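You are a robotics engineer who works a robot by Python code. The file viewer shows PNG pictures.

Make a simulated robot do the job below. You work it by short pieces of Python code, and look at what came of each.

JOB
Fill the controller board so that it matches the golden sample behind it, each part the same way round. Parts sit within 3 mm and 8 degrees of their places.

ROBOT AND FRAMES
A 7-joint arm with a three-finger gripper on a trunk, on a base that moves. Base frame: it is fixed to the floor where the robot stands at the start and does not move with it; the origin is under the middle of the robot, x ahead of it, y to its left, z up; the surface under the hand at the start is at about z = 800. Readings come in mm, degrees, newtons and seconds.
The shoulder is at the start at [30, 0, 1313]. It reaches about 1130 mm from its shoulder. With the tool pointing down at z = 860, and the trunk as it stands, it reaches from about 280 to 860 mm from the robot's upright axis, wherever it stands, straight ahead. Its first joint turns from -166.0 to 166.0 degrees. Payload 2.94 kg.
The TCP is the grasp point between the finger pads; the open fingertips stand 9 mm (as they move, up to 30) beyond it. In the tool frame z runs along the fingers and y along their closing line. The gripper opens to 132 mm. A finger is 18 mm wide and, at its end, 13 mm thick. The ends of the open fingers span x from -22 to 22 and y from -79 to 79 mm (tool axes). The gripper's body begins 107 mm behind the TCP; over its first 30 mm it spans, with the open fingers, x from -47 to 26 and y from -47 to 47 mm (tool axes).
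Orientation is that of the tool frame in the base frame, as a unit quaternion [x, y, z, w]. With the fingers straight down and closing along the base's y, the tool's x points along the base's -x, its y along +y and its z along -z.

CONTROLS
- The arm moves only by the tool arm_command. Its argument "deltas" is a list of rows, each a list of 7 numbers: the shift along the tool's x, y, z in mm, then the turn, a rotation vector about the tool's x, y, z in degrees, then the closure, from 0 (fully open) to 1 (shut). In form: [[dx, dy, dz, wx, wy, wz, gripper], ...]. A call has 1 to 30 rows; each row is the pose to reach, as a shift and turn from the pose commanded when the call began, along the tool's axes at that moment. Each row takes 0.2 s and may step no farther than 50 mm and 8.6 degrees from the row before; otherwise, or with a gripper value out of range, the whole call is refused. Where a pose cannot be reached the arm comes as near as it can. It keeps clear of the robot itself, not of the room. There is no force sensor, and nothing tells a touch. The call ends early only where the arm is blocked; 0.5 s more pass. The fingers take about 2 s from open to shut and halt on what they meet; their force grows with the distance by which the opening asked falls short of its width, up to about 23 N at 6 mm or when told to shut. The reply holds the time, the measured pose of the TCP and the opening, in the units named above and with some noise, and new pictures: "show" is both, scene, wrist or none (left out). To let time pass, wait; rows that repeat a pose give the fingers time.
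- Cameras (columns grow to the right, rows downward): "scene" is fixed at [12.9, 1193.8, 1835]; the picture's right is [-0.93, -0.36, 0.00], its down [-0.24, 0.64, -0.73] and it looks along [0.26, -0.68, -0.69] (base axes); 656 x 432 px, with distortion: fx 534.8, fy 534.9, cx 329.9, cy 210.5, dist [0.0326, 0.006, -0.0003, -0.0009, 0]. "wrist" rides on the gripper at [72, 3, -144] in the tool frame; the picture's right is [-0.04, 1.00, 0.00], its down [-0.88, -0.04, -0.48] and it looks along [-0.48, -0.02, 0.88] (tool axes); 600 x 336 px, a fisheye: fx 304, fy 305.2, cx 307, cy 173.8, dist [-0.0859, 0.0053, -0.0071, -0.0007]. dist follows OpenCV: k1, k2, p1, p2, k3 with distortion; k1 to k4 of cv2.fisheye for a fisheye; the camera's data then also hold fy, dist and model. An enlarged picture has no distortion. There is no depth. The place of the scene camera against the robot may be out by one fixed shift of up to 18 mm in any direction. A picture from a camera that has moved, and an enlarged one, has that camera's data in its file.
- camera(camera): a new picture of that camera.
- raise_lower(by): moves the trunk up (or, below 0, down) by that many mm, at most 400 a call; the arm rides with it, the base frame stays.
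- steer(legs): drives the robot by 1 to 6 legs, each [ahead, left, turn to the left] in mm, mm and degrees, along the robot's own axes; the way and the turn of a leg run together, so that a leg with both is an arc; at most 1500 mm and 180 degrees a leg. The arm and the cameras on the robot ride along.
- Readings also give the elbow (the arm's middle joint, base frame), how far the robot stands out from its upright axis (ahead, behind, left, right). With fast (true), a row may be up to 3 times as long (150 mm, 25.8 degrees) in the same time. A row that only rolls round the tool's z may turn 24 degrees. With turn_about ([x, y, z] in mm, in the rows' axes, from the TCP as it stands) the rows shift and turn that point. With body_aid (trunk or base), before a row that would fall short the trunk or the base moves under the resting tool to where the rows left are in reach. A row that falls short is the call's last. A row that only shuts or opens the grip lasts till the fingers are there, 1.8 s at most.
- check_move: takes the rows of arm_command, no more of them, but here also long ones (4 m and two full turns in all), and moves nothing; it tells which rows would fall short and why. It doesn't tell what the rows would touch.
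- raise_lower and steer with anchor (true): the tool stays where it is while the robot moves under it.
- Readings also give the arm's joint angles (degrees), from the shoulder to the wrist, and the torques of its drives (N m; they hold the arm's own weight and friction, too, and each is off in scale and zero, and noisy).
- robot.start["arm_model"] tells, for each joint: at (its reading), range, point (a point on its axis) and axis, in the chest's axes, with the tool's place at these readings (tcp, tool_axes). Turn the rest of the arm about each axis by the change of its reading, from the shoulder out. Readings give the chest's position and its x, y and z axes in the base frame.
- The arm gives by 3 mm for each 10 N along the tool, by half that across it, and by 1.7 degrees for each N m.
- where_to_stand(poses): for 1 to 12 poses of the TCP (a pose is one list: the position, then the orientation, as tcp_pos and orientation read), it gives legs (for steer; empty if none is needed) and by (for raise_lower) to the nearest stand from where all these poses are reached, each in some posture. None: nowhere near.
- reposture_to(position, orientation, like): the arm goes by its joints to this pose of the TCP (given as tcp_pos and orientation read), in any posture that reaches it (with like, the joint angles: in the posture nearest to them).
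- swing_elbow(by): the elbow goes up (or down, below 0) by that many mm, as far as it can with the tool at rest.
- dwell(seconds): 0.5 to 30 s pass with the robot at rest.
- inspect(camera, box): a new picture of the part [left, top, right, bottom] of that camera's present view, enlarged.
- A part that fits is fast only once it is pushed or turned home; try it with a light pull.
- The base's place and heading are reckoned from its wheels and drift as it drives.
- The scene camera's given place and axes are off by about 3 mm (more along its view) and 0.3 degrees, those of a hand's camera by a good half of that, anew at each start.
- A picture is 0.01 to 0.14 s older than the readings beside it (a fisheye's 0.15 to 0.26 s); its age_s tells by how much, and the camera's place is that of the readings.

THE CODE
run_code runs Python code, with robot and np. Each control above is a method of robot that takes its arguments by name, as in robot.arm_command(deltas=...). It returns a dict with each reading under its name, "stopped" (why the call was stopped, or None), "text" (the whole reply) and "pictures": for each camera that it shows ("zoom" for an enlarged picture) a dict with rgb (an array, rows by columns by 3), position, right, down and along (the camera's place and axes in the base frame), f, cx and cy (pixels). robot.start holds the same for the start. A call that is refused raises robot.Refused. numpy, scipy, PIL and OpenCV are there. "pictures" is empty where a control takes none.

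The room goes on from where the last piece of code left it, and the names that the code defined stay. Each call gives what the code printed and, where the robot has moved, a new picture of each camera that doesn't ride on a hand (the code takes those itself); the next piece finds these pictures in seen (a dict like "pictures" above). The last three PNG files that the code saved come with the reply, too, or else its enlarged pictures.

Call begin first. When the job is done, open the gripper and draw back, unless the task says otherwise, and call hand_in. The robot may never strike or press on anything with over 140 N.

Request:
begin()

```text
The code runs in /workdir/runs/start0.
t: 0.0
tcp_pos: [493.4, -213.0, 1079.3]
orientation: [0.0, 1.0, 0.0, -0.001]
gripper_width: 132.2
joint angles: [24.9, 12.2, 31.8, 100.7, 0.1, 35.1, -25.0]
joint torques: [-1.2, -26.31, -19.25, -7.53, 0.31, -0.16, 0.24]
elbow: [238.2, -98.3, 1663.5]
trunk travel left (down, up): [-377.0, 163.0]
robot x, y, heading: [-3.1, 0.6, 0.0]
stands out: [558.0, 270.0, 273.0, 302.0]
chest position: [6.3, -0.6, 1311.5]
chest axes: [[1.0, 0.0, -0.004], [0.0, 1.0, 0.0007], [0.004, -0.0007, 1.0]]
at 0 s; pictures: scene
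```

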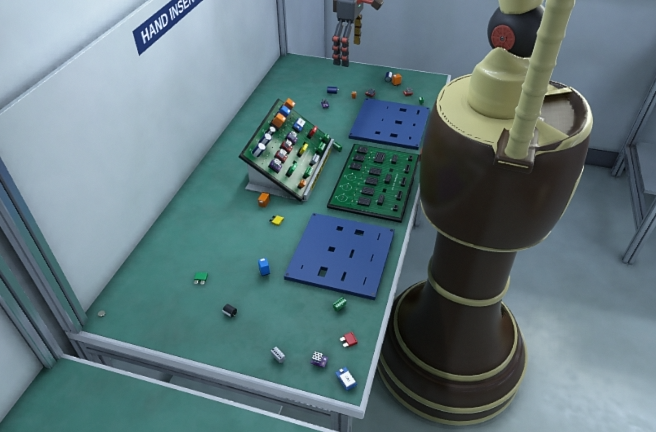

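```python
from PIL import Image
import cv2
print(robot.start.keys())
print(robot.start['arm_model'])
r=robot.camera(camera='wrist')
print(r['text'])
p=r['pictures']['wrist']
print({k:v for k,v in p.items() if k!='rgb'})
Image.fromarray(p['rgb']).save('w.png')
z=robot.inspect(camera='scene',box=[230,80,440,230])
Image.fromarray(z['pictures']['zoom']['rgb']).save('z1.png')
print({k:v for k,v in z['pictures']['zoom'].items() if k!='rgb'}, z['pictures']['zoom']['rgb'].shape)
z=robot.inspect(camera='scene',box=[170,190,410,410])
Image.fromarray(z['pictures']['zoom']['rgb']).save('z2.png')
```

```text
dict_keys(['stopped', 'text', 't', 'tcp_pos', 'orientation', 'gripper_width', 'joint angles', 'joint torques', 'elbow', 'trunk travel left (down, up)', 'robot x, y, heading', 'stands out', 'chest position', 'chest axes', 'pictures', 'arm_model'])
{'at': [24.94, 12.24, 31.78, 100.74, 0.12, 35.08, -25.03], 'range': [[-164.0, 164.0], [-84.0, 118.0], [-26.0, 95.0], [2.0, 147.0], [-164.0, 164.0], [-115.0, 115.0], [-172.0, 172.0]], 'point': [[25.4, 0.8, -176.8], [24.7, 0.9, 1.2], [66.8, -18.9, 219.9], [234.3, -97.0, 352.5], [334.5, -143.5, 269.0], [482.3, -211.9, 40.4], [482.8, -212.0, -29.6]], 'axis': [[0.004, -0.0007, -1.0], [0.4216, 0.9068, 0.0011], [0.4216, 0.9068, 0.0011], [0.4216, 0.9068, 0.0011], [0.5264, -0.2438, -0.8145], [0.4231, 0.9061, 0.0023], [0.007, -0.0008, -1.0]], 'slides': [False, False, False, False, False, False, False], 'tcp': [484.2, -212.1, -227.6], 'tool_axes': [[-1.0, 0.0, -0.007], [0.0, 1.0, -0.0008], [0.007, -0.0008, -1.0]]}
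taken
{'position': array([ 419.9, -211.2, 1222. ]), 'right': array([0.0446, 0.999 , 0.0014]), 'down': array([ 0.8781, -0.0398,  0.4768]), 'along': array([ 0.4764, -0.0201, -0.8789]), 'f': 304.0, 'cx': 307.0, 'cy': 173.8, 'fy': 305.2, 'dist': array([-0.0859,  0.0053, -0.0071, -0.0007]), 'model': 'fisheye', 'age_s': 0.195}
{'position': array([  12.9, 1193.8, 1835. ]), 'right': array([-0.9347, -0.3554,  0.    ]), 'down': array([-0.2445,  0.6429, -0.7258]), 'along': array([ 0.258 , -0.6784, -0.6879]), 'f': 1562.4, 'cx': 312.9, 'cy': 380.2, 'age_s': 0.083} (437, 656, 3)
at 0 s; pictures: w.png, z1.png, z2.png
```

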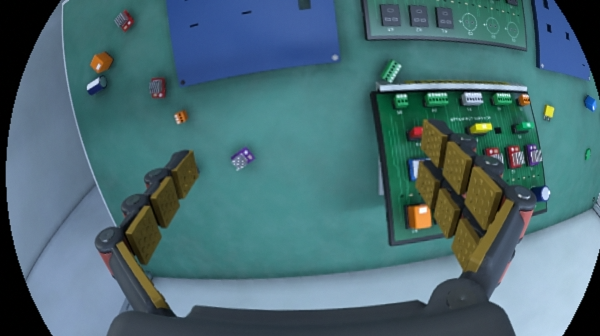

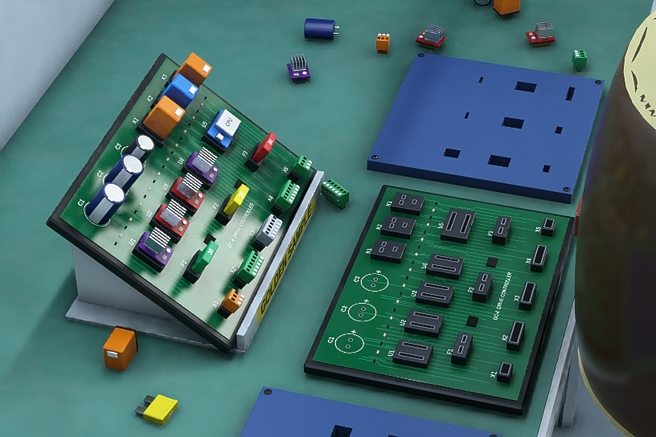

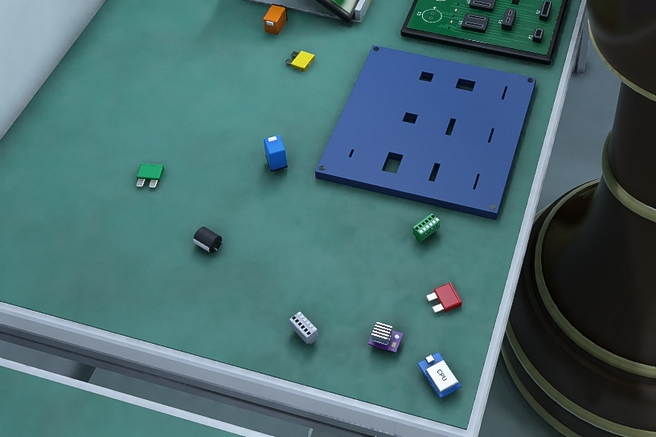

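```python
def zoom(cam,box,name):
    z=robot.inspect(camera=cam,box=box)
    p=z['pictures']['zoom']
    Image.fromarray(p['rgb']).save(name)
    return p
zA=zoom('scene',[235,95,350,205],'z1.png')
zB=zoom('scene',[320,135,430,225],'z2.png')
zC=zoom('scene',[310,60,435,150],'z3.png')
```

```text
at 0 s; pictures: z1.png, z2.png, z3.png
```

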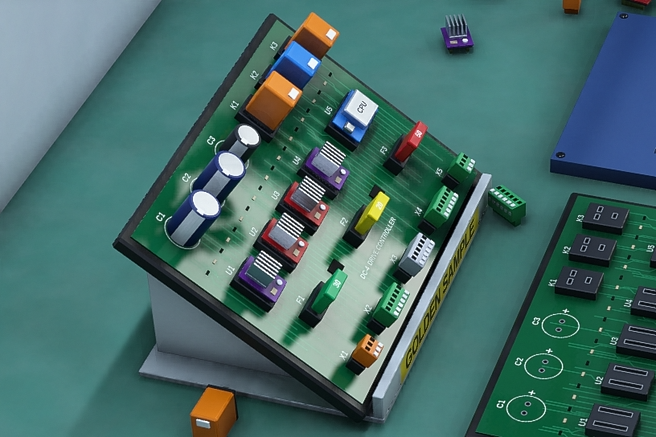

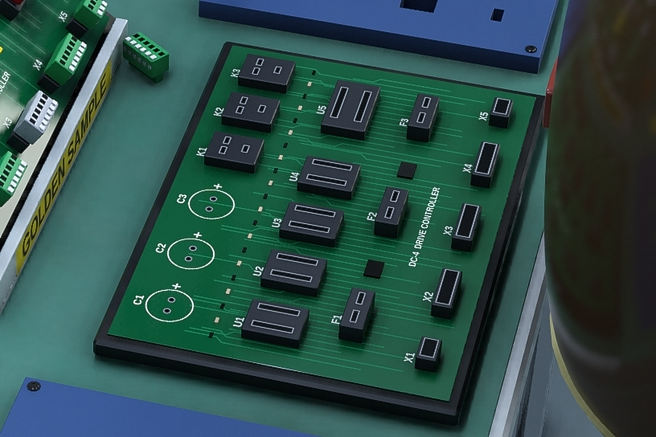

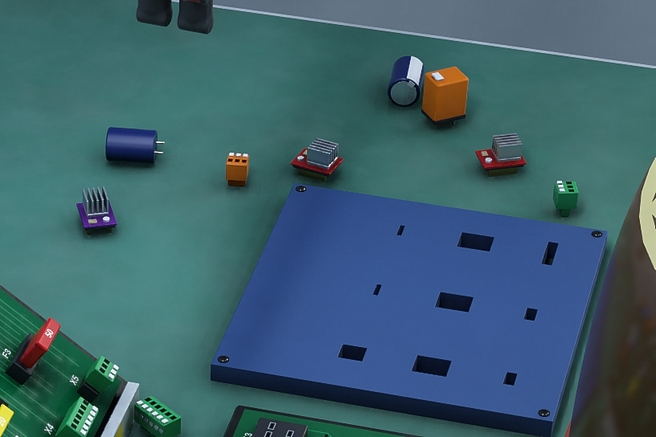

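```python
from scipy.spatial.transform import Rotation as Rot
import time, pickle
np.set_printoptions(precision=2,suppress=True,linewidth=150)
def ray(p,uv):
    uv=np.atleast_2d(np.array(uv,float))
    K=np.array([[p['f'],0,p['cx']],[0,p.get('fy',p['f']),p['cy']],[0,0,1]])
    if p.get('model')=='fisheye':
        n=cv2.fisheye.undistortPoints(uv.reshape(-1,1,2),K,np.array(p['dist'],float)).reshape(-1,2)
    elif 'dist' in p:
        n=cv2.undistortPoints(uv.reshape(-1,1,2),K,np.array(p['dist'],float)).reshape(-1,2)
    else:
        n=(uv-[p['cx'],p['cy']])/p['f']
    d=n[:,:1]*p['right']+n[:,1:]*p['down']+p['along']
    return d/np.linalg.norm(d,axis=1,keepdims=True)
def onz(p,uv,z):
    d=ray(p,uv); o=np.array(p['position'])
    P=o+d*((z-o[2])/d[:,2:3])
    return P[0] if len(P)==1 else P
def proj(p,P):
    P=np.atleast_2d(np.array(P,float))-p['position']
    c=np.stack([P@p['right'],P@p['down'],P@p['along']],1)
    if p.get('model')=='fisheye':
        r=np.hypot(c[:,0],c[:,1]); th=np.arctan2(r,c[:,2]); k=p['dist']
        td=th*(1+k[0]*th**2+k[1]*th**4+k[2]*th**6+k[3]*th**8)
        s=td/np.maximum(r,1e-9)
        return np.stack([p['cx']+p['f']*c[:,0]*s,p['cy']+p['fy']*c[:,1]*s],1)
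    n=c[:,:2]/c[:,2:]
    if 'dist' in p:
        k=p['dist']; r2=(n**2).sum(1); x,y=n[:,0],n[:,1]
        g=1+k[0]*r2+k[1]*r2**2+k[4]*r2**3
        n=np.stack([x*g+2*k[2]*x*y+k[3]*(r2+2*x*x),y*g+k[2]*(r2+2*y*y)+2*k[3]*x*y],1)
    return np.stack([p['cx']+p['f']*n[:,0],p['cy']+p.get('fy',p['f'])*n[:,1]],1)
S0=robot.start['pictures']['scene']
print({k:v for k,v in S0.items() if k!='rgb'})
for n,uv in dict(bcorn1=(354,144),bcorn2=(421,154),bcorn3=(402,221),bcorn4=(327,207),cpu=(346,379),purp=(319,359),grey=(278,355),redf=(348,340),g5=(339,304),blk=(230,311),gf=(200,279),brel=(264,268),yf=(276,220),orel=(264,200),g5b=(337,147),purp2=(325,104),cap1=(332,90),o3=(354,95),red1=(370,93),cap2=(388,77),orel2=(397,80),red2=(408,92),g3=(421,101),tc1=(362,412),tc2=(449,75),tc3=(281,55),tc4=(75,335)).items():
    print(n,onz(S0,uv,806))
```

```text
{'position': array([  12.9, 1193.8, 1835. ]), 'right': array([-0.93, -0.36,  0.  ]), 'down': array([-0.24,  0.64, -0.73]), 'along': array([ 0.26, -0.68, -0.69]), 'f': 534.8, 'cx': 329.9, 'cy': 210.5, 'fy': 534.9, 'dist': array([ 0.03,  0.01, -0.  , -0.  ,  0.  ]), 'model': 'radial', 'age_s': 0.083}
bcorn1 [ 436.86 -139.17  806.  ]
bcorn2 [ 222.82 -164.08  806.  ]
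bcorn3 [199.34 147.89 806.  ]
bcorn4 [411.56 168.52 806.  ]
cpu [184.88 646.44 806.  ]
purp [255.09 622.96 806.  ]
grey [341.96 645.43 806.  ]
redf [212.28 556.08 806.  ]
g5 [264.74 471.1  806.  ]
blk [495.31 579.72 806.  ]
gf [610.18 521.21 806.  ]
brel [478.84 433.83 806.  ]
yf [523.6  266.99 806.  ]
orel [590.09 205.15 806.  ]
g5b [ 482.43 -104.71  806.  ]
purp2 [ 609.41 -326.16  806.  ]
cap1 [ 619.42 -422.89  806.  ]
o3 [ 532.99 -419.05  806.  ]
red1 [ 483.08 -452.54  806.  ]
cap2 [ 454.17 -585.43  806.  ]
orel2 [ 416.33 -576.06  806.  ]
red2 [ 355.82 -507.91  806.  ]
g3 [ 297.01 -465.37  806.  ]
tc1 [131.14 702.35 806.  ]
tc2 [ 241.63 -681.02  806.  ]
tc3 [ 904.65 -599.25  806.  ]
tc4 [785.91 757.5  806.  ]
at 0 s; pictures: none, as the robot has not moved
```

```python
ST={'r':robot.start,'grip':0.0}
def upd(r):
    ST['r']=r; return r
def cur():
    r=ST['r']; return np.array(r['tcp_pos'],float),Rot.from_quat(r['orientation'])
RD=Rot.from_quat([0,1,0,0])
def Rdown(yaw=0,pitch=0,roll=0):
    # yaw about base z; pitch>0: fingers lean toward the camera side's opposite..., about tool y
    return Rot.from_euler('z',yaw,degrees=True)*RD*Rot.from_euler('y',pitch,degrees=True)*Rot.from_euler('x',roll,degrees=True)
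def mkrow(p0,R0,p,R,g):
    return list(R0.inv().apply(np.array(p,float)-p0))+list((R0.inv()*R).as_rotvec(degrees=True))+[float(g)]
def check(p,R):
    p0,R0=cur()
    r=robot.check_move(deltas=[mkrow(p0,R0,p,R,ST['grip'])])
    return r['text']
for p in [(230,0,830),(260,0,830),(300,0,830),(610,521,815),(185,646,815),(454,-585,815)]:
    print(p,check(p,Rdown(0)))
print(robot.where_to_stand(poses=[[230,0,820,0,1,0,0],[610,521,815,0,1,0,0],[619,-422,815,0,1,0,0]])['text'])
```

```text
(230, 0, 830) would fall short: row 1 (row 1: the arm would meet the robot's body; short by 66.0 mm and 0.0 degrees; the last pose is in reach with the trunk moved by 150.0 mm; with body_aid the robot looks for a place from which the rows are in reach)
(260, 0, 830) would fall short: row 1 (row 1: the arm would meet the robot's body; short by 22.0 mm and 0.0 degrees; the last pose is in reach with the trunk moved by 150.0 mm; with body_aid the robot looks for a place from which the rows are in reach)
(300, 0, 830) every row is in reach
(610, 521, 815) every row is in reach
(185, 646, 815) every row is in reach
(454, -585, 815) every row is in reach
legs: None
by: None
at 0 s; pictures: scene
```

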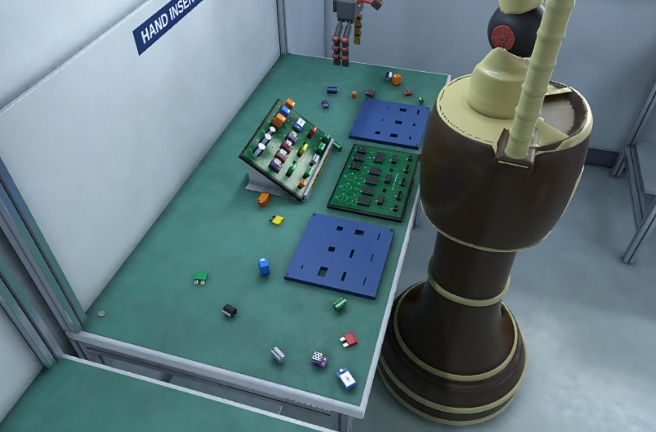

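```python
print(onz(S0,(628,262),0),onz(S0,(612,165),0))
r=upd(robot.steer(legs=[[-130,0,0]]))
print(r['text'])
```

```text
[-669.45 -777.29    0.  ] [ -603.13 -1495.34     0.  ]
t: 1.4
tcp_pos: [369.3, -215.5, 1075.9]
orientation: [0.001, 1.0, 0.0, -0.003]
gripper_width: 132.2
joint angles: [24.8, 12.7, 31.7, 100.3, 0.1, 35.3, -24.9]
joint torques: [-0.09, -26.98, -19.42, -7.71, 0.36, -0.01, 0.14]
elbow: [115.6, -101.8, 1663.3]
trunk travel left (down, up): [-377.0, 163.0]
robot x, y, heading: [-128.7, -2.7, -0.3]
stands out: [564.0, 285.0, 273.0, 302.0]
chest position: [-119.5, -0.9, 1311.3]
chest axes: [[1.0, -0.0032, -0.0066], [0.0032, 1.0, 0.0007], [0.0066, -0.0008, 1.0]]
at 1 s; pictures: scene
```

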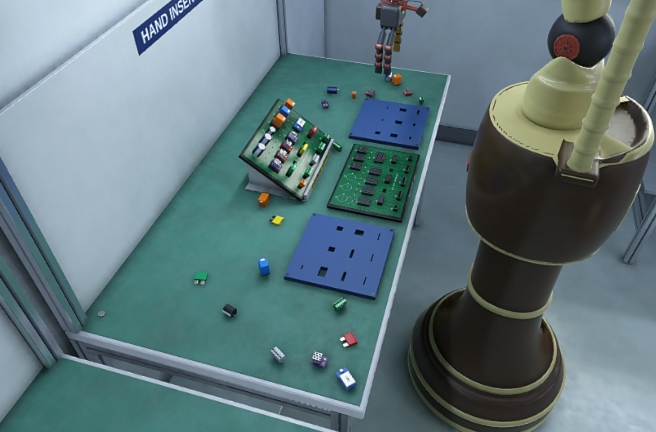

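```python
def avgpose(n=3):
    ps=[];qs=[]
    for i in range(n):
        r=upd(robot.dwell(seconds=0.5)); ps.append(r['tcp_pos']); qs.append(r['orientation'])
    return np.array(ps),Rot.from_quat(qs)
ps,qs=avgpose(8)
print(ps.std(0),ps.mean(0)); print((qs.mean().inv()*qs).as_rotvec(degrees=True).std(0))
ST['cmd']=(ps.mean(0),qs.mean())
def path_rows(way,g=None,step=40,astep=8,about=None):
    p0,R0=ST['cmd']; rows=[]; pa,Ra=p0,R0
    g=ST['grip'] if g is None else g
    for (p,R) in way:
        p=np.array(p,float)
        rv=(Ra.inv()*R).as_rotvec(degrees=True)
        n=int(max(1,np.ceil(np.linalg.norm(p-pa)/step),np.ceil(np.linalg.norm(rv)/astep)))
        for i in range(1,n+1):
            t=i/n
            rows.append((pa+(p-pa)*t,Ra*Rot.from_rotvec(rv*t,degrees=True),g))
        pa,Ra=p,R
    return rows
def run_rows(rows,show=None,**kw):
    r=None
    for k in range(0,len(rows),30):
        ch=rows[k:k+30]; p0,R0=ST['cmd']
        d=[mkrow(p0,R0,p,R,g) for p,R,g in ch]
        r=upd(robot.arm_command(deltas=d,**kw))
        ST['cmd']=(ch[-1][0],ch[-1][1]); ST['grip']=ch[-1][2]
        if r['stopped'] or 'short' in r['text']:
            print('STOP',r['stopped'],r['text'])
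            ST['cmd']=cur()
            raise RuntimeError('stopped')
    return r
def goto(p,R=None,g=None,step=40,astep=8,v=True):
    if R is None: R=ST['cmd'][1]
    r=run_rows(path_rows([(p,R)],g,step,astep))
    if v: rep()
    return r
def rep():
    p,R=cur(); pc,Rc=ST['cmd']; r=ST['r']
    print('tcp',p,'err',p-pc,'rot',(R*Rc.inv()).as_rotvec(degrees=True),'w',r['gripper_width'],'q',r['joint angles'])
def wrist(name=None):
    p=robot.camera(camera='wrist')['pictures']['wrist']
    if name: Image.fromarray(p['rgb']).save(name)
    return p
goto([300,0,1000],Rdown(0))
print(ST['r']['text'])
W1=wrist('w.png')
```

```text
[0.38 0.39 0.29] [ 365.96 -214.95 1077.56]
[0.   0.04 0.  ]
tcp [ 299.6    3.4 1000.5] err [-0.4  3.4  0.5] rot [ 0.    0.11 -0.11] w 132.2 q [-0.4, 7.7, 41.3, 112.8, 0.1, 18.1, 0.3]
t: 7.9
tcp_pos: [299.6, 3.4, 1000.5]
orientation: [0.001, 1.0, 0.0, -0.001]
gripper_width: 132.2
joint angles: [-0.4, 7.7, 41.3, 112.8, 0.1, 18.1, 0.3]
joint torques: [-0.33, -21.49, -16.77, -4.34, 0.34, -0.06, 0.15]
elbow: [129.1, 0.3, 1647.4]
joints allow a turn about the tool's z of: [170.0, -170.0]
trunk travel left (down, up): [-377.0, 163.0]
robot x, y, heading: [-128.4, -2.7, -0.3]
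stands out: [479.0, 285.0, 276.0, 270.0]
chest position: [-122.7, 0.5, 1311.4]
chest axes: [[1.0, -0.0031, -0.0036], [0.0031, 1.0, -0.001], [0.0036, 0.001, 1.0]]
at 8 s; pictures: scene, w.png
```

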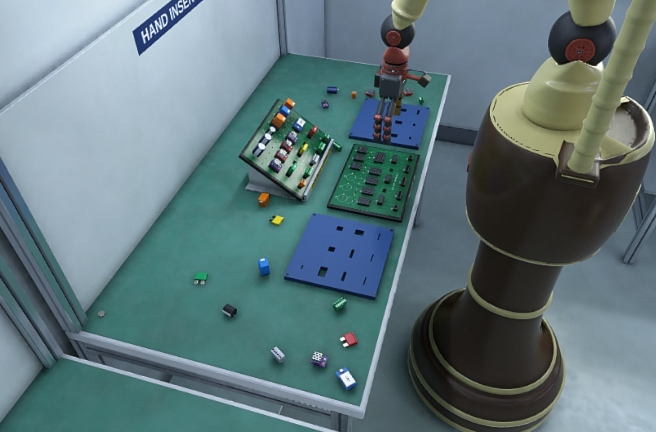

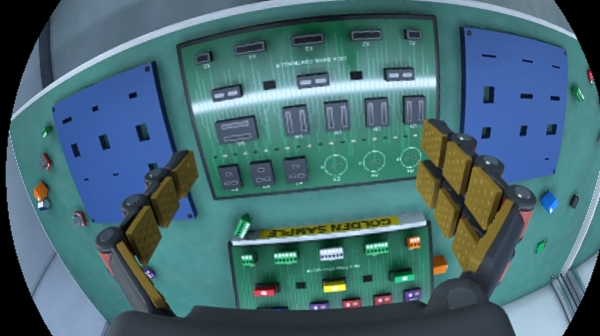

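```python
ps,qs=avgpose(3); print(ps)
goto([440,35,1030],Rdown(6))
ps,qs=avgpose(3); print(ps)
W2=wrist('w.png')
G1=zoom('wrist',[160,70,440,290],'z1.png')
```

```text
[[ 300.     3.3 1000.4]
 [ 300.     3.3 1000.4]
 [ 300.     3.3 1000.4]]
tcp [ 437.9   37.9 1031.6] err [-2.1  2.9  1.6] rot [-0.13  0.34 -0.16] w 132.2 q [-4.2, 18.8, 33.4, 95.1, -0.4, 32.6, -1.5]
[[ 438.7   37.8 1030.5]
 [ 438.6   37.7 1030.5]
 [ 438.5   37.6 1030.6]]
at 12 s; pictures: scene, w.png, z1.png
```

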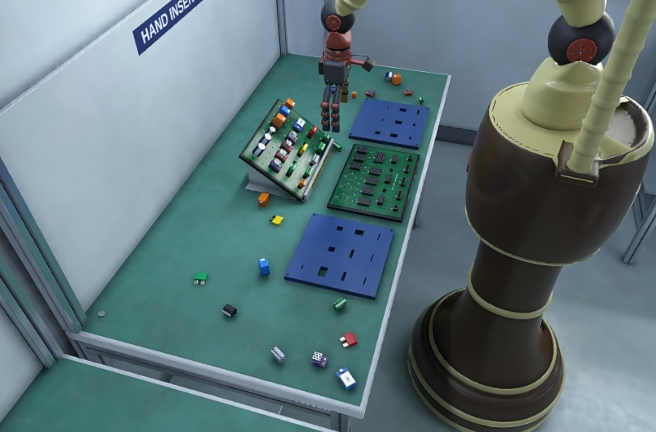

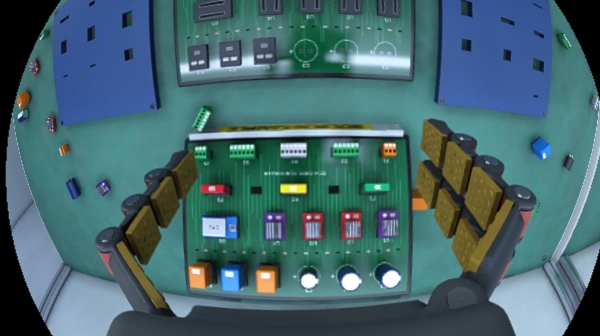

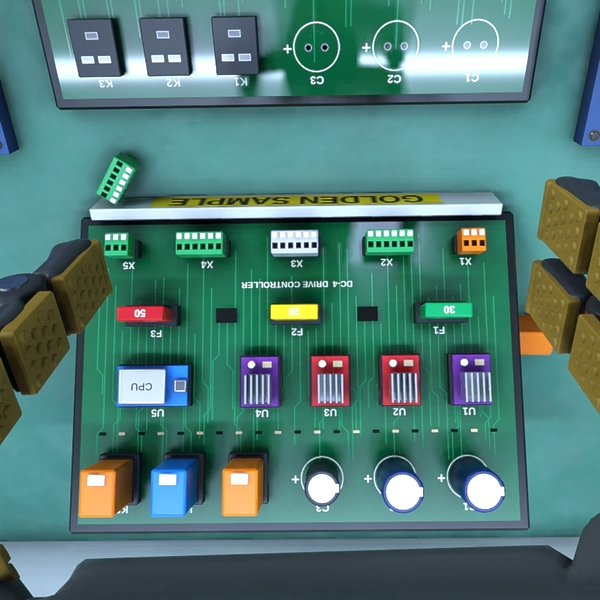

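```python
def zoomr(cam,box,name=None,up=1):
    p=robot.inspect(camera=cam,box=box)['pictures']['zoom']
    if name:
        im=Image.fromarray(p['rgb']).rotate(180)
        if up!=1: im=im.resize((int(im.width*up),int(im.height*up)),Image.LANCZOS)
        im.save(name)
    return p
GS=[zoomr('wrist',b,n,1.5) for b,n in [([290,135,410,245],'z1.png'),([185,135,305,245],'z2.png'),([280,200,410,300],'z3.png')]]
GS.append(zoomr('wrist',[180,200,310,300]))
for i,g in enumerate(GS): np.save(f'gs{i}.npy',g['rgb'])
```

```text
at 12 s; pictures: z1.png, z2.png, z3.png
```

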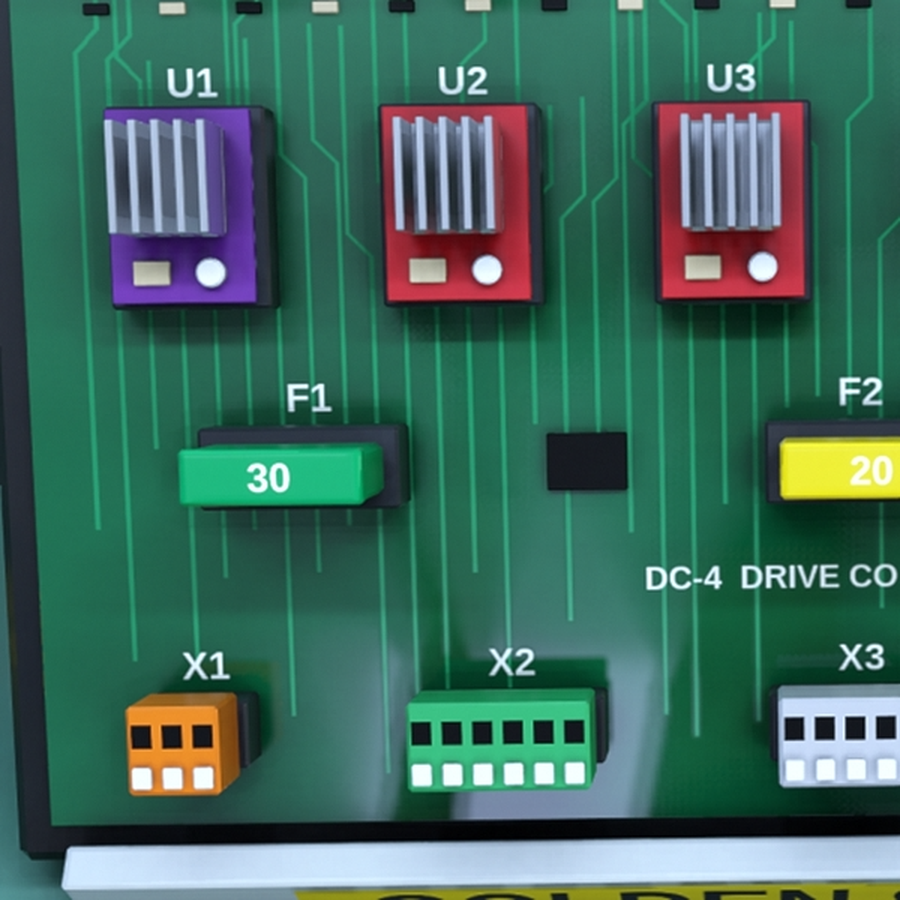

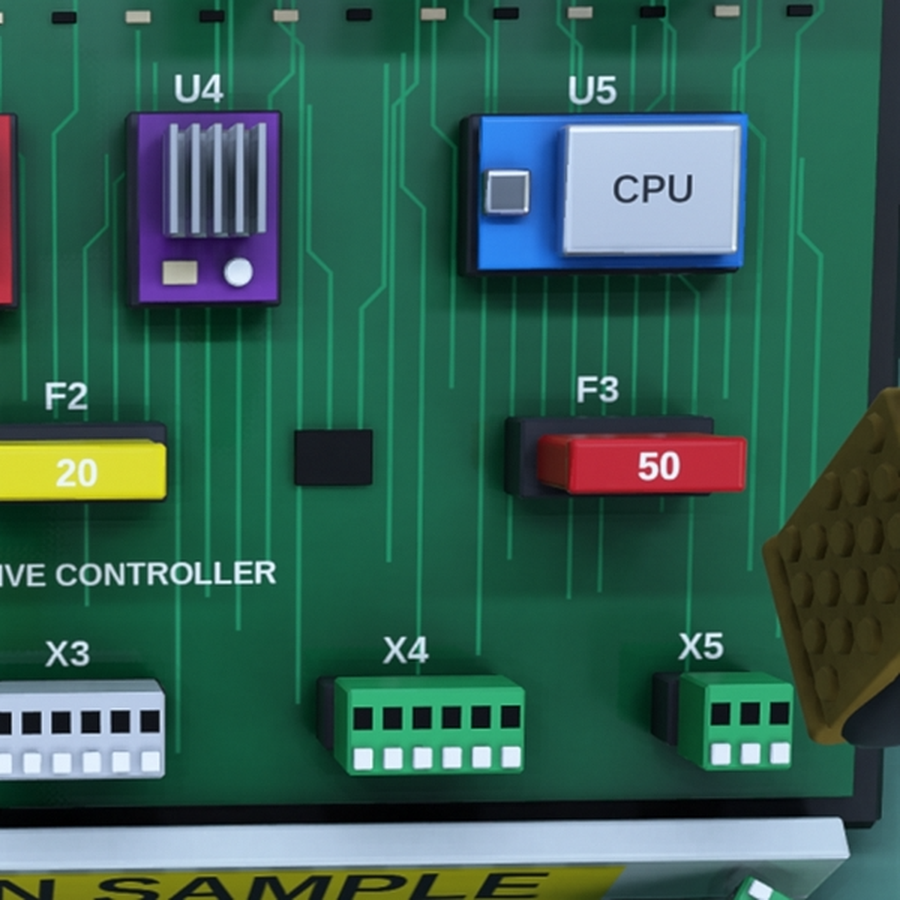

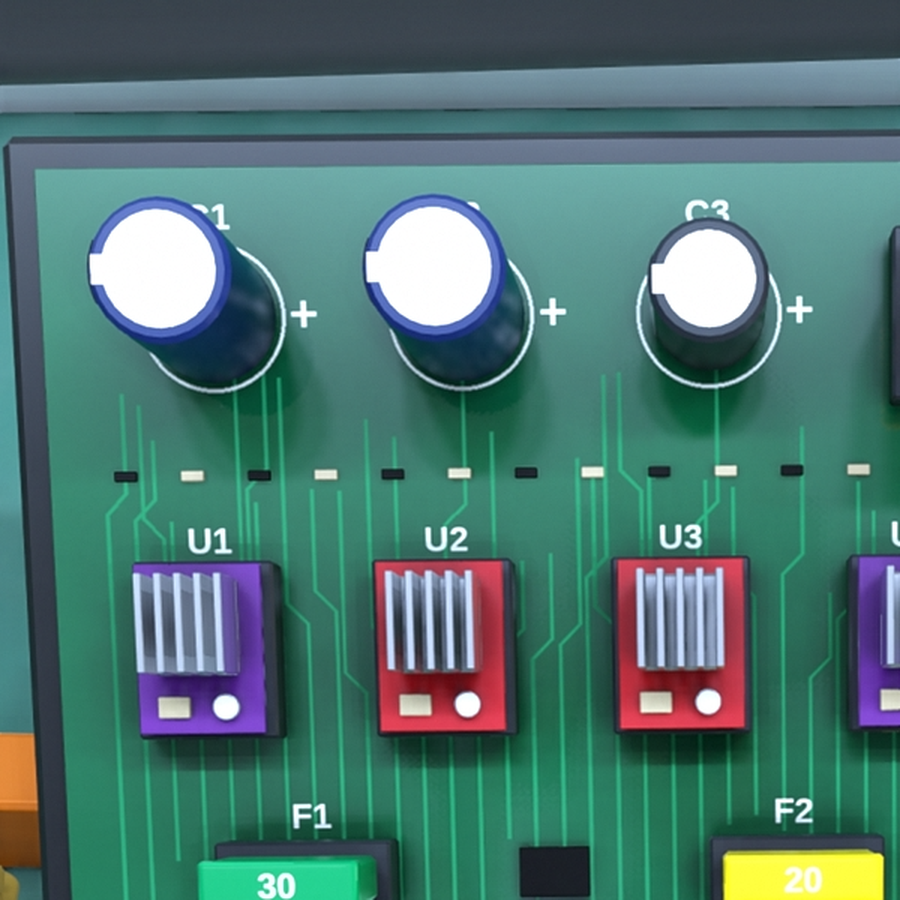

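```python
Image.fromarray(GS[3]['rgb']).rotate(180).resize((900,900),Image.LANCZOS).save('z1.png')
def settle(t=1.0):
    return upd(robot.dwell(seconds=t))
def mosaic(boxes=None):
    if boxes is None:
        boxes=[[x,y,x+120,y+120] for y in (0,100,200) for x in (140,240,340)]
    return [robot.inspect(camera='wrist',box=b)['pictures']['zoom'] for b in boxes]
def ortho(pics,cx,cy,z,sx,sy,res=0.25,yaw=0):
    # picture up = +x, left = +y (turned by yaw)
    H=int(sx/res);W=int(sy/res)
    a=(H/2-np.arange(H)-0.5)*res; b=(W/2-np.arange(W)-0.5)*res
    A,B=np.meshgrid(a,b,indexing='ij'); c,s=np.cos(np.radians(yaw)),np.sin(np.radians(yaw))
    P=np.stack([cx+c*A-s*B,cy+s*A+c*B,np.full_like(A,z)],-1).reshape(-1,3)
    out=np.zeros((H,W,3),np.uint8); best=np.zeros((H,W))
    for p in pics:
        uv=proj(p,P).reshape(H,W,2).astype(np.float32); h,w=p['rgb'].shape[:2]
        m=np.minimum(np.minimum(uv[...,0],w-1-uv[...,0]),np.minimum(uv[...,1],h-1-uv[...,1]))
        m[(((P-p['position'])@p['along'])<=0).reshape(H,W)]=-1
        im=cv2.remap(p['rgb'],uv[...,0],uv[...,1],cv2.INTER_CUBIC)
        k=m>best; out[k]=im[k]; best[k]=m[k]
    return out
def save(im,name): Image.fromarray(im).save(name)
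goto([310,0,960],Rdown(0,-20)); settle(1.5); rep()
W3=wrist('w.png')
t0=time.time(); M1=mosaic([[x,y,x+120,y+120] for y in (20,120,216) for x in (100,200,300,400)]); print(time.time()-t0)
print({k:v for k,v in M1[0].items() if k!='rgb'},M1[0]['rgb'].shape)
save(ortho(M1,320,0,812,280,340,0.3),'o.png')
```

```text
tcp [308.1   1.8 961. ] err [-1.9  1.8  1. ] rot [ 0.02 -0.04 -0.11] w 132.2 q [-0.3, -18.9, 71.8, 106.9, 1.4, 0.0, -1.2]
tcp [307.9   1.9 960.9] err [-2.1  1.9  0.9] rot [ 0.02 -0.04 -0.11] w 132.2 q [-0.3, -16.2, 70.9, 107.1, 1.5, -2.1, -1.3]
14.278589725494385
{'position': array([ 191.4,    4.8, 1070.9]), 'right': array([0.04, 1.  , 0.01]), 'down': array([ 0.66, -0.04,  0.75]), 'along': array([ 0.75, -0.02, -0.66]), 'f': 807.7, 'cx': 840.5, 'cy': 657.6, 'age_s': 0.205} (600, 600, 3)
at 17 s; pictures: scene, z1.png, w.png, o.png
```

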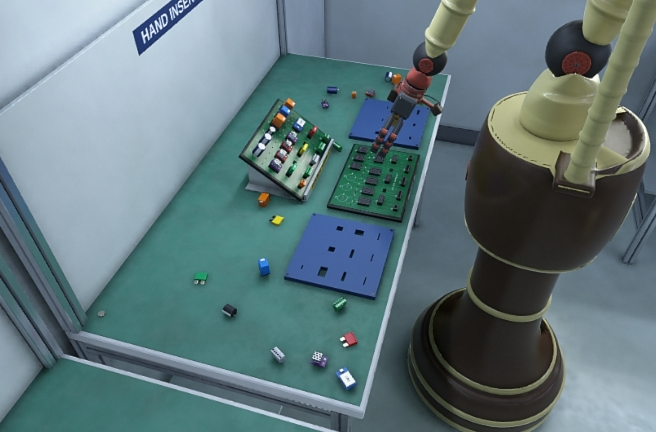

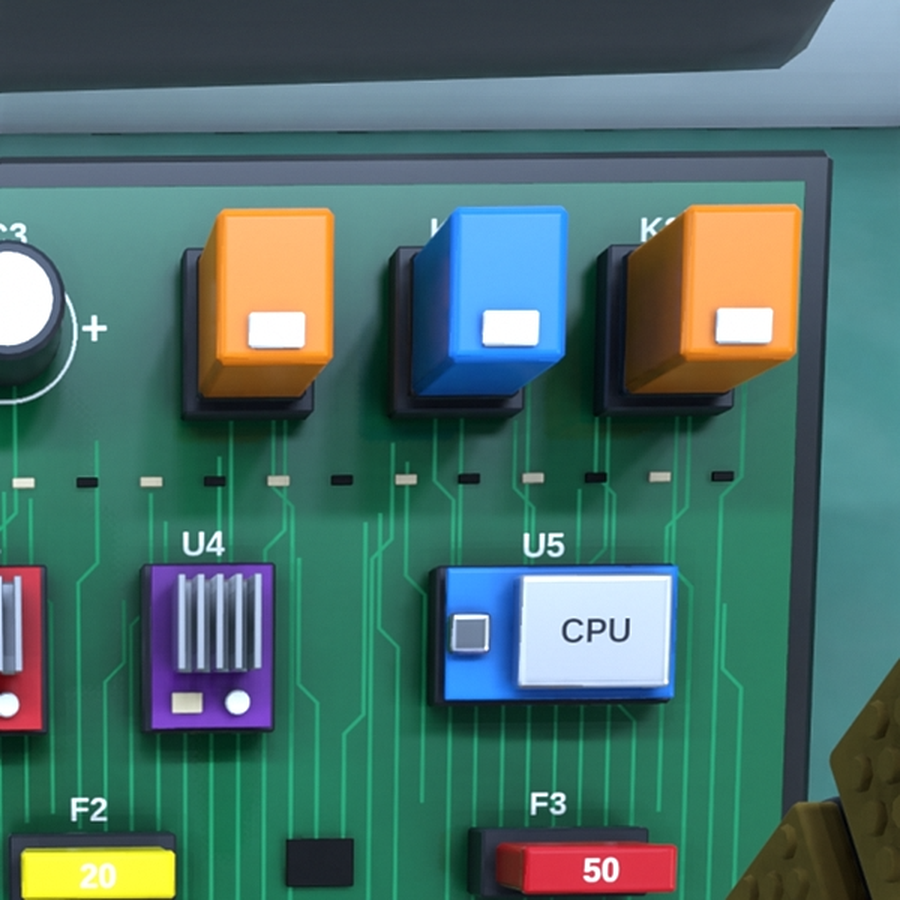

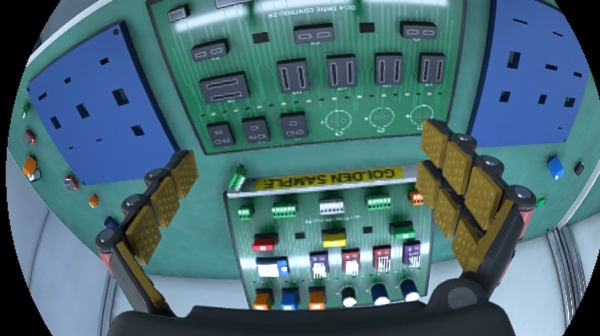

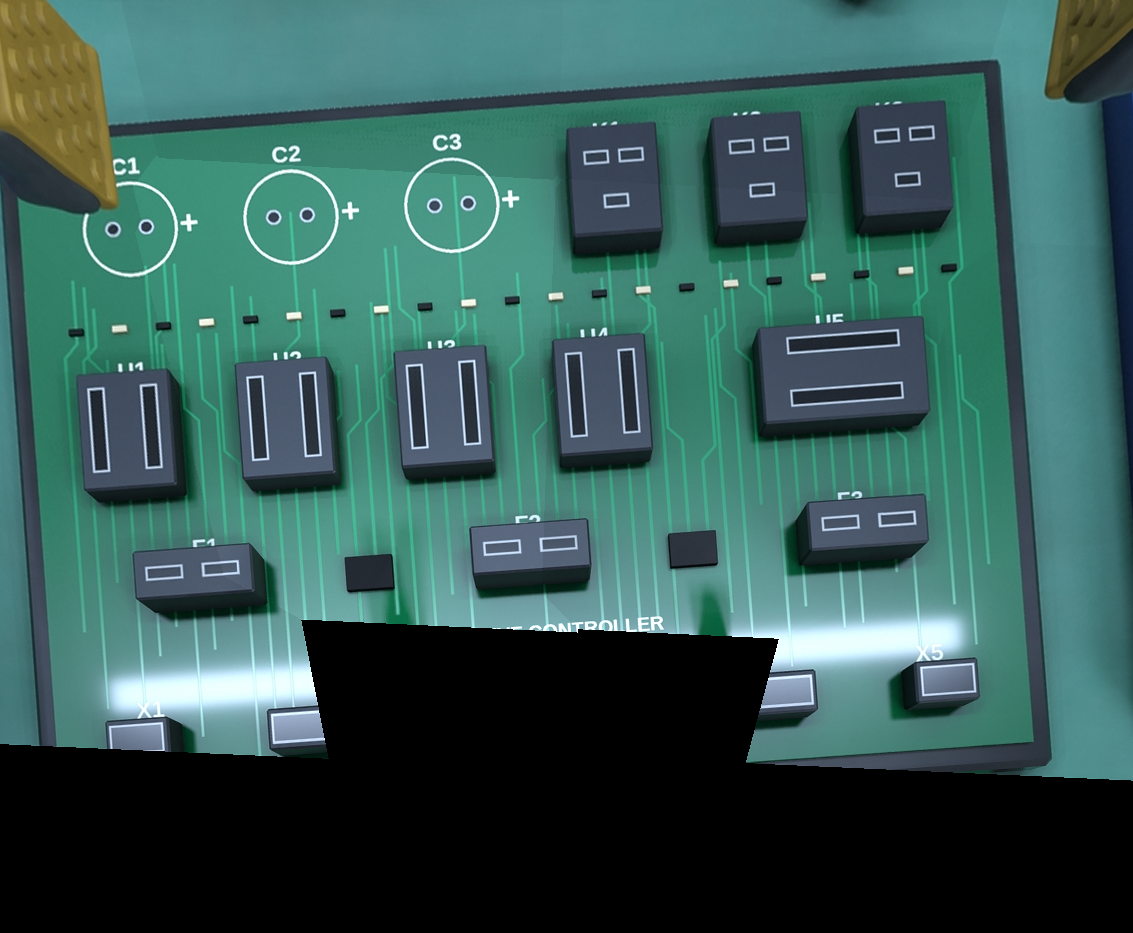

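```python
CAL=[]
def snap(boxes):
    r=settle(0.5); p,R=cur()
    return dict(p=p,R=R,full=wrist(),pics=mosaic(boxes),q=r['joint angles'])
def boxes_for(P,size=130,ov=20):
    w=wrist(); uv=proj(w,P); 
    x0,y0=np.maximum(uv.min(0),0); x1,y1=np.minimum(uv.max(0),[600,336])
    nx=int(max(1,np.ceil((x1-x0-ov)/(size-ov)))); ny=int(max(1,np.ceil((y1-y0-ov)/(size-ov))))
    xs=np.linspace(x0,max(x0,x1-size),nx); ys=np.linspace(y0,max(y0,y1-size),ny)
    return [[int(min(x,600-size)),int(min(y,336-size)),int(min(x,600-size))+size,int(min(y,336-size))+size] for y in ys for x in xs]
BC=np.array([[x,y,812] for x in (215,320,435) for y in (-150,0,165)])
for (p,yaw,pit) in [([300,5,1010],4,10),([260,5,960],4,0)]:
    goto(p,Rdown(yaw,pit)); settle(1.5)
    CAL.append(snap(boxes_for(BC,150)))
    print(len(CAL[-1]['pics']))
save(ortho(CAL[0]['pics'],322,8,812,250,340,0.3,4),'o.png')
save(ortho(CAL[1]['pics'],322,8,812,250,340,0.3,4),'o2.png')
```

```text
tcp [ 298.     5.2 1011.5] err [-2.   0.2  1.5] rot [-0.34  0.1   0.06] w 132.2 q [-1.3, -3.9, 56.7, 95.7, -1.1, 41.3, -2.1]
4
tcp [257.2   5.2 959.7] err [-2.8  0.2 -0.3] rot [-0.    0.11  0.01] w 132.2 q [-0.8, -10.6, 64.7, 104.8, 0.2, 21.0, -3.6]
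6
at 25 s; pictures: scene, o.png, o2.png
```

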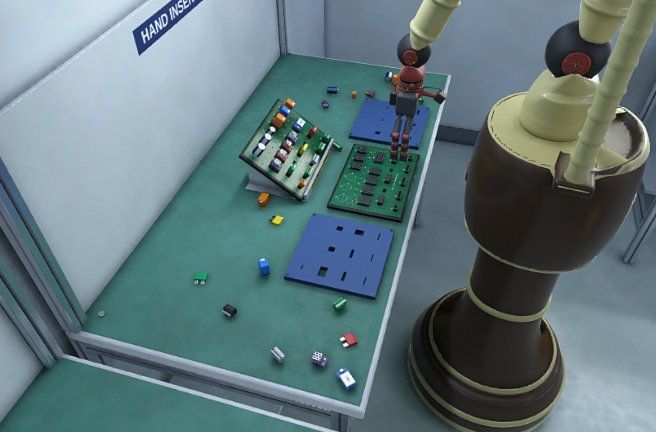

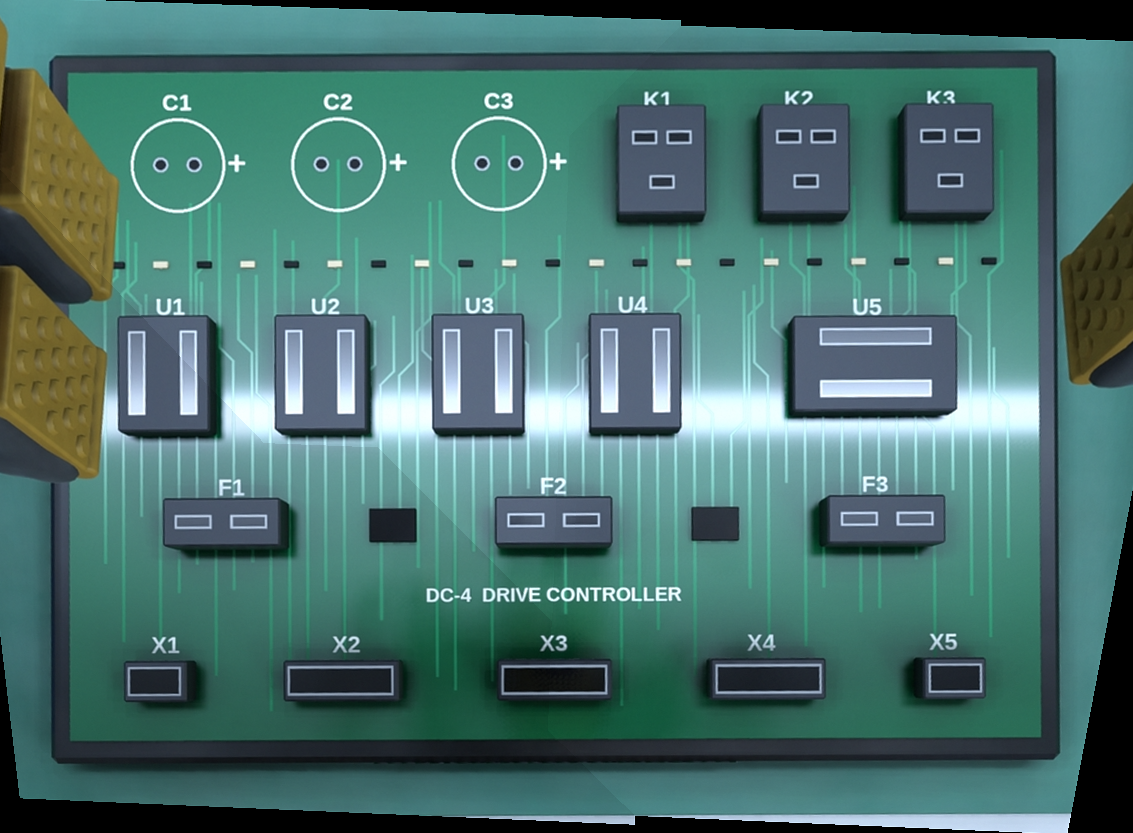

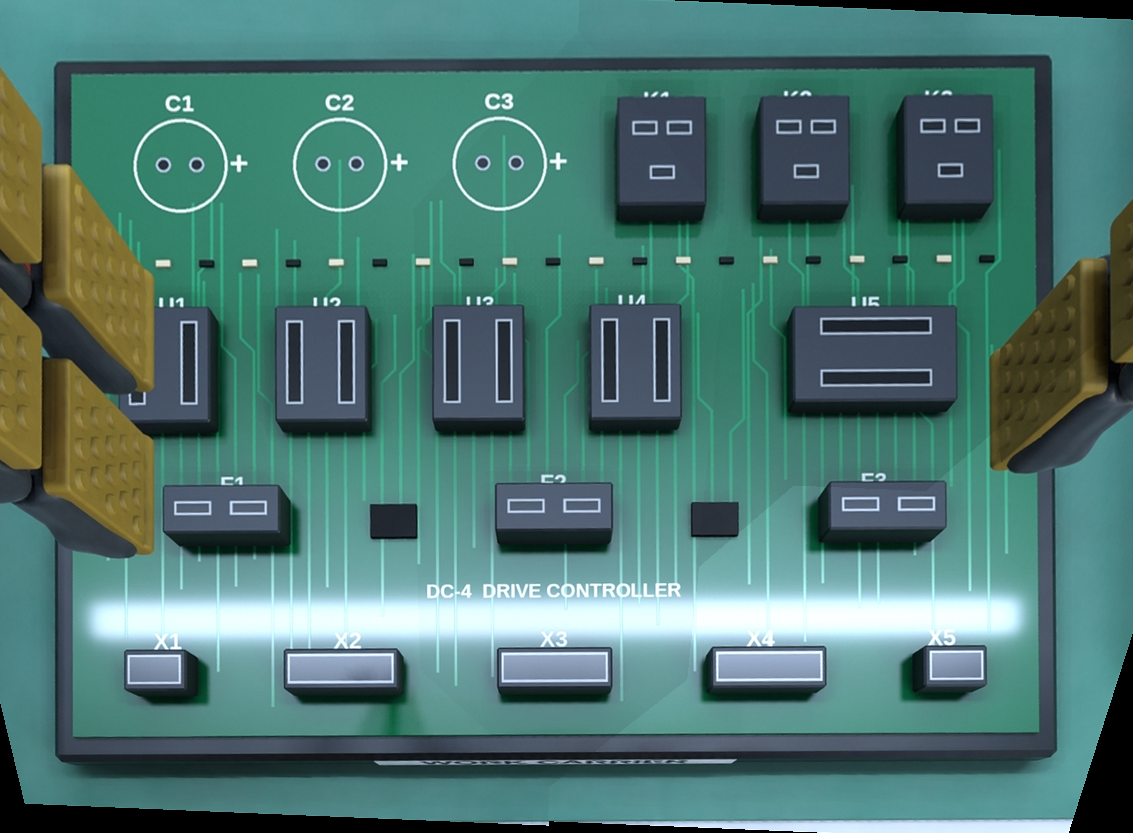

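```python
for (p,yaw,pit) in [([330,0,970],60,5),([330,10,960],94,0),([340,10,990],160,0),([330,10,1000],40,20),([330,10,970],-45,0),([330,10,960],-86,0),([340,10,990],-155,0),([380,60,900],-70,0)]:
    if abs(yaw-Rot.as_euler(ST['cmd'][1]*RD.inv(),'zyx',degrees=True)[0])>170: goto(p,Rdown(0,0))
    print(check(p,Rdown(yaw,pit)))
    goto(p,Rdown(yaw,pit)); settle(1.5)
    CAL.append(snap(boxes_for(BC,150)))
    print(len(CAL[-1]['pics']))
ims=[ortho(c['pics'],322,8,812,250,340,0.6,4) for c in CAL[2:]]
save(np.vstack([np.hstack(ims[i:i+2]) for i in range(0,8,2)]),'o.png')
```

```text
every row is in reach
tcp [327.7  -0.6 971.3] err [-2.3 -0.6  1.3] rot [-0.2   0.31  0.05] w 132.2 q [-2.8, -0.6, 58.5, 95.1, -8.5, 30.0, -50.0]
6
every row is in reach
tcp [328.6  11.6 960.9] err [-1.4  1.6  0.9] rot [-0.25  0.07  0.13] w 132.2 q [-1.8, -0.1, 58.1, 97.4, -0.6, 24.5, -92.0]
4
every row is in reach
tcp [337.9   9.4 992.9] err [-2.1 -0.6  2.9] rot [-0.36 -0.05 -0.15] w 132.2 q [-1.7, -1.5, 54.9, 98.2, -0.5, 28.2, -158.0]
6
every row is in reach
tcp [ 329.1   10.9 1002.7] err [-0.9  0.9  2.7] rot [-0.37  0.09 -0.03] w 132.2 q [-8.3, 4.9, 56.1, 85.6, -13.7, 51.3, -21.5]
9
every row is in reach
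tcp [329.3  11.5 971.7] err [-0.7  1.5  1.7] rot [-0.04 -0.11 -0.03] w 132.2 q [-1.5, -5.1, 63.3, 93.9, 0.2, 27.4, 46.2]
6
every row is in reach
tcp [327.7  10.  962.6] err [-2.3  0.   2.6] rot [ 0.08 -0.08 -0.19] w 132.2 q [-1.5, -3.7, 63.5, 93.8, 0.0, 26.1, 87.5]
4
every row is in reach
tcp [339.9  10.8 993.4] err [-0.1  0.8  3.4] rot [-0.09 -0.14 -0.29] w 132.2 q [-1.5, -4.8, 60.2, 94.4, -0.1, 29.9, 156.7]
6
every row is in reach
tcp [378.6  60.8 902.6] err [-1.4  0.8  2.6] rot [-0.07 -0.09  0.04] w 132.2 q [-7.3, 10.5, 61.6, 83.6, 0.0, 24.0, 77.0]
9
at 60 s; pictures: scene, o.png
```

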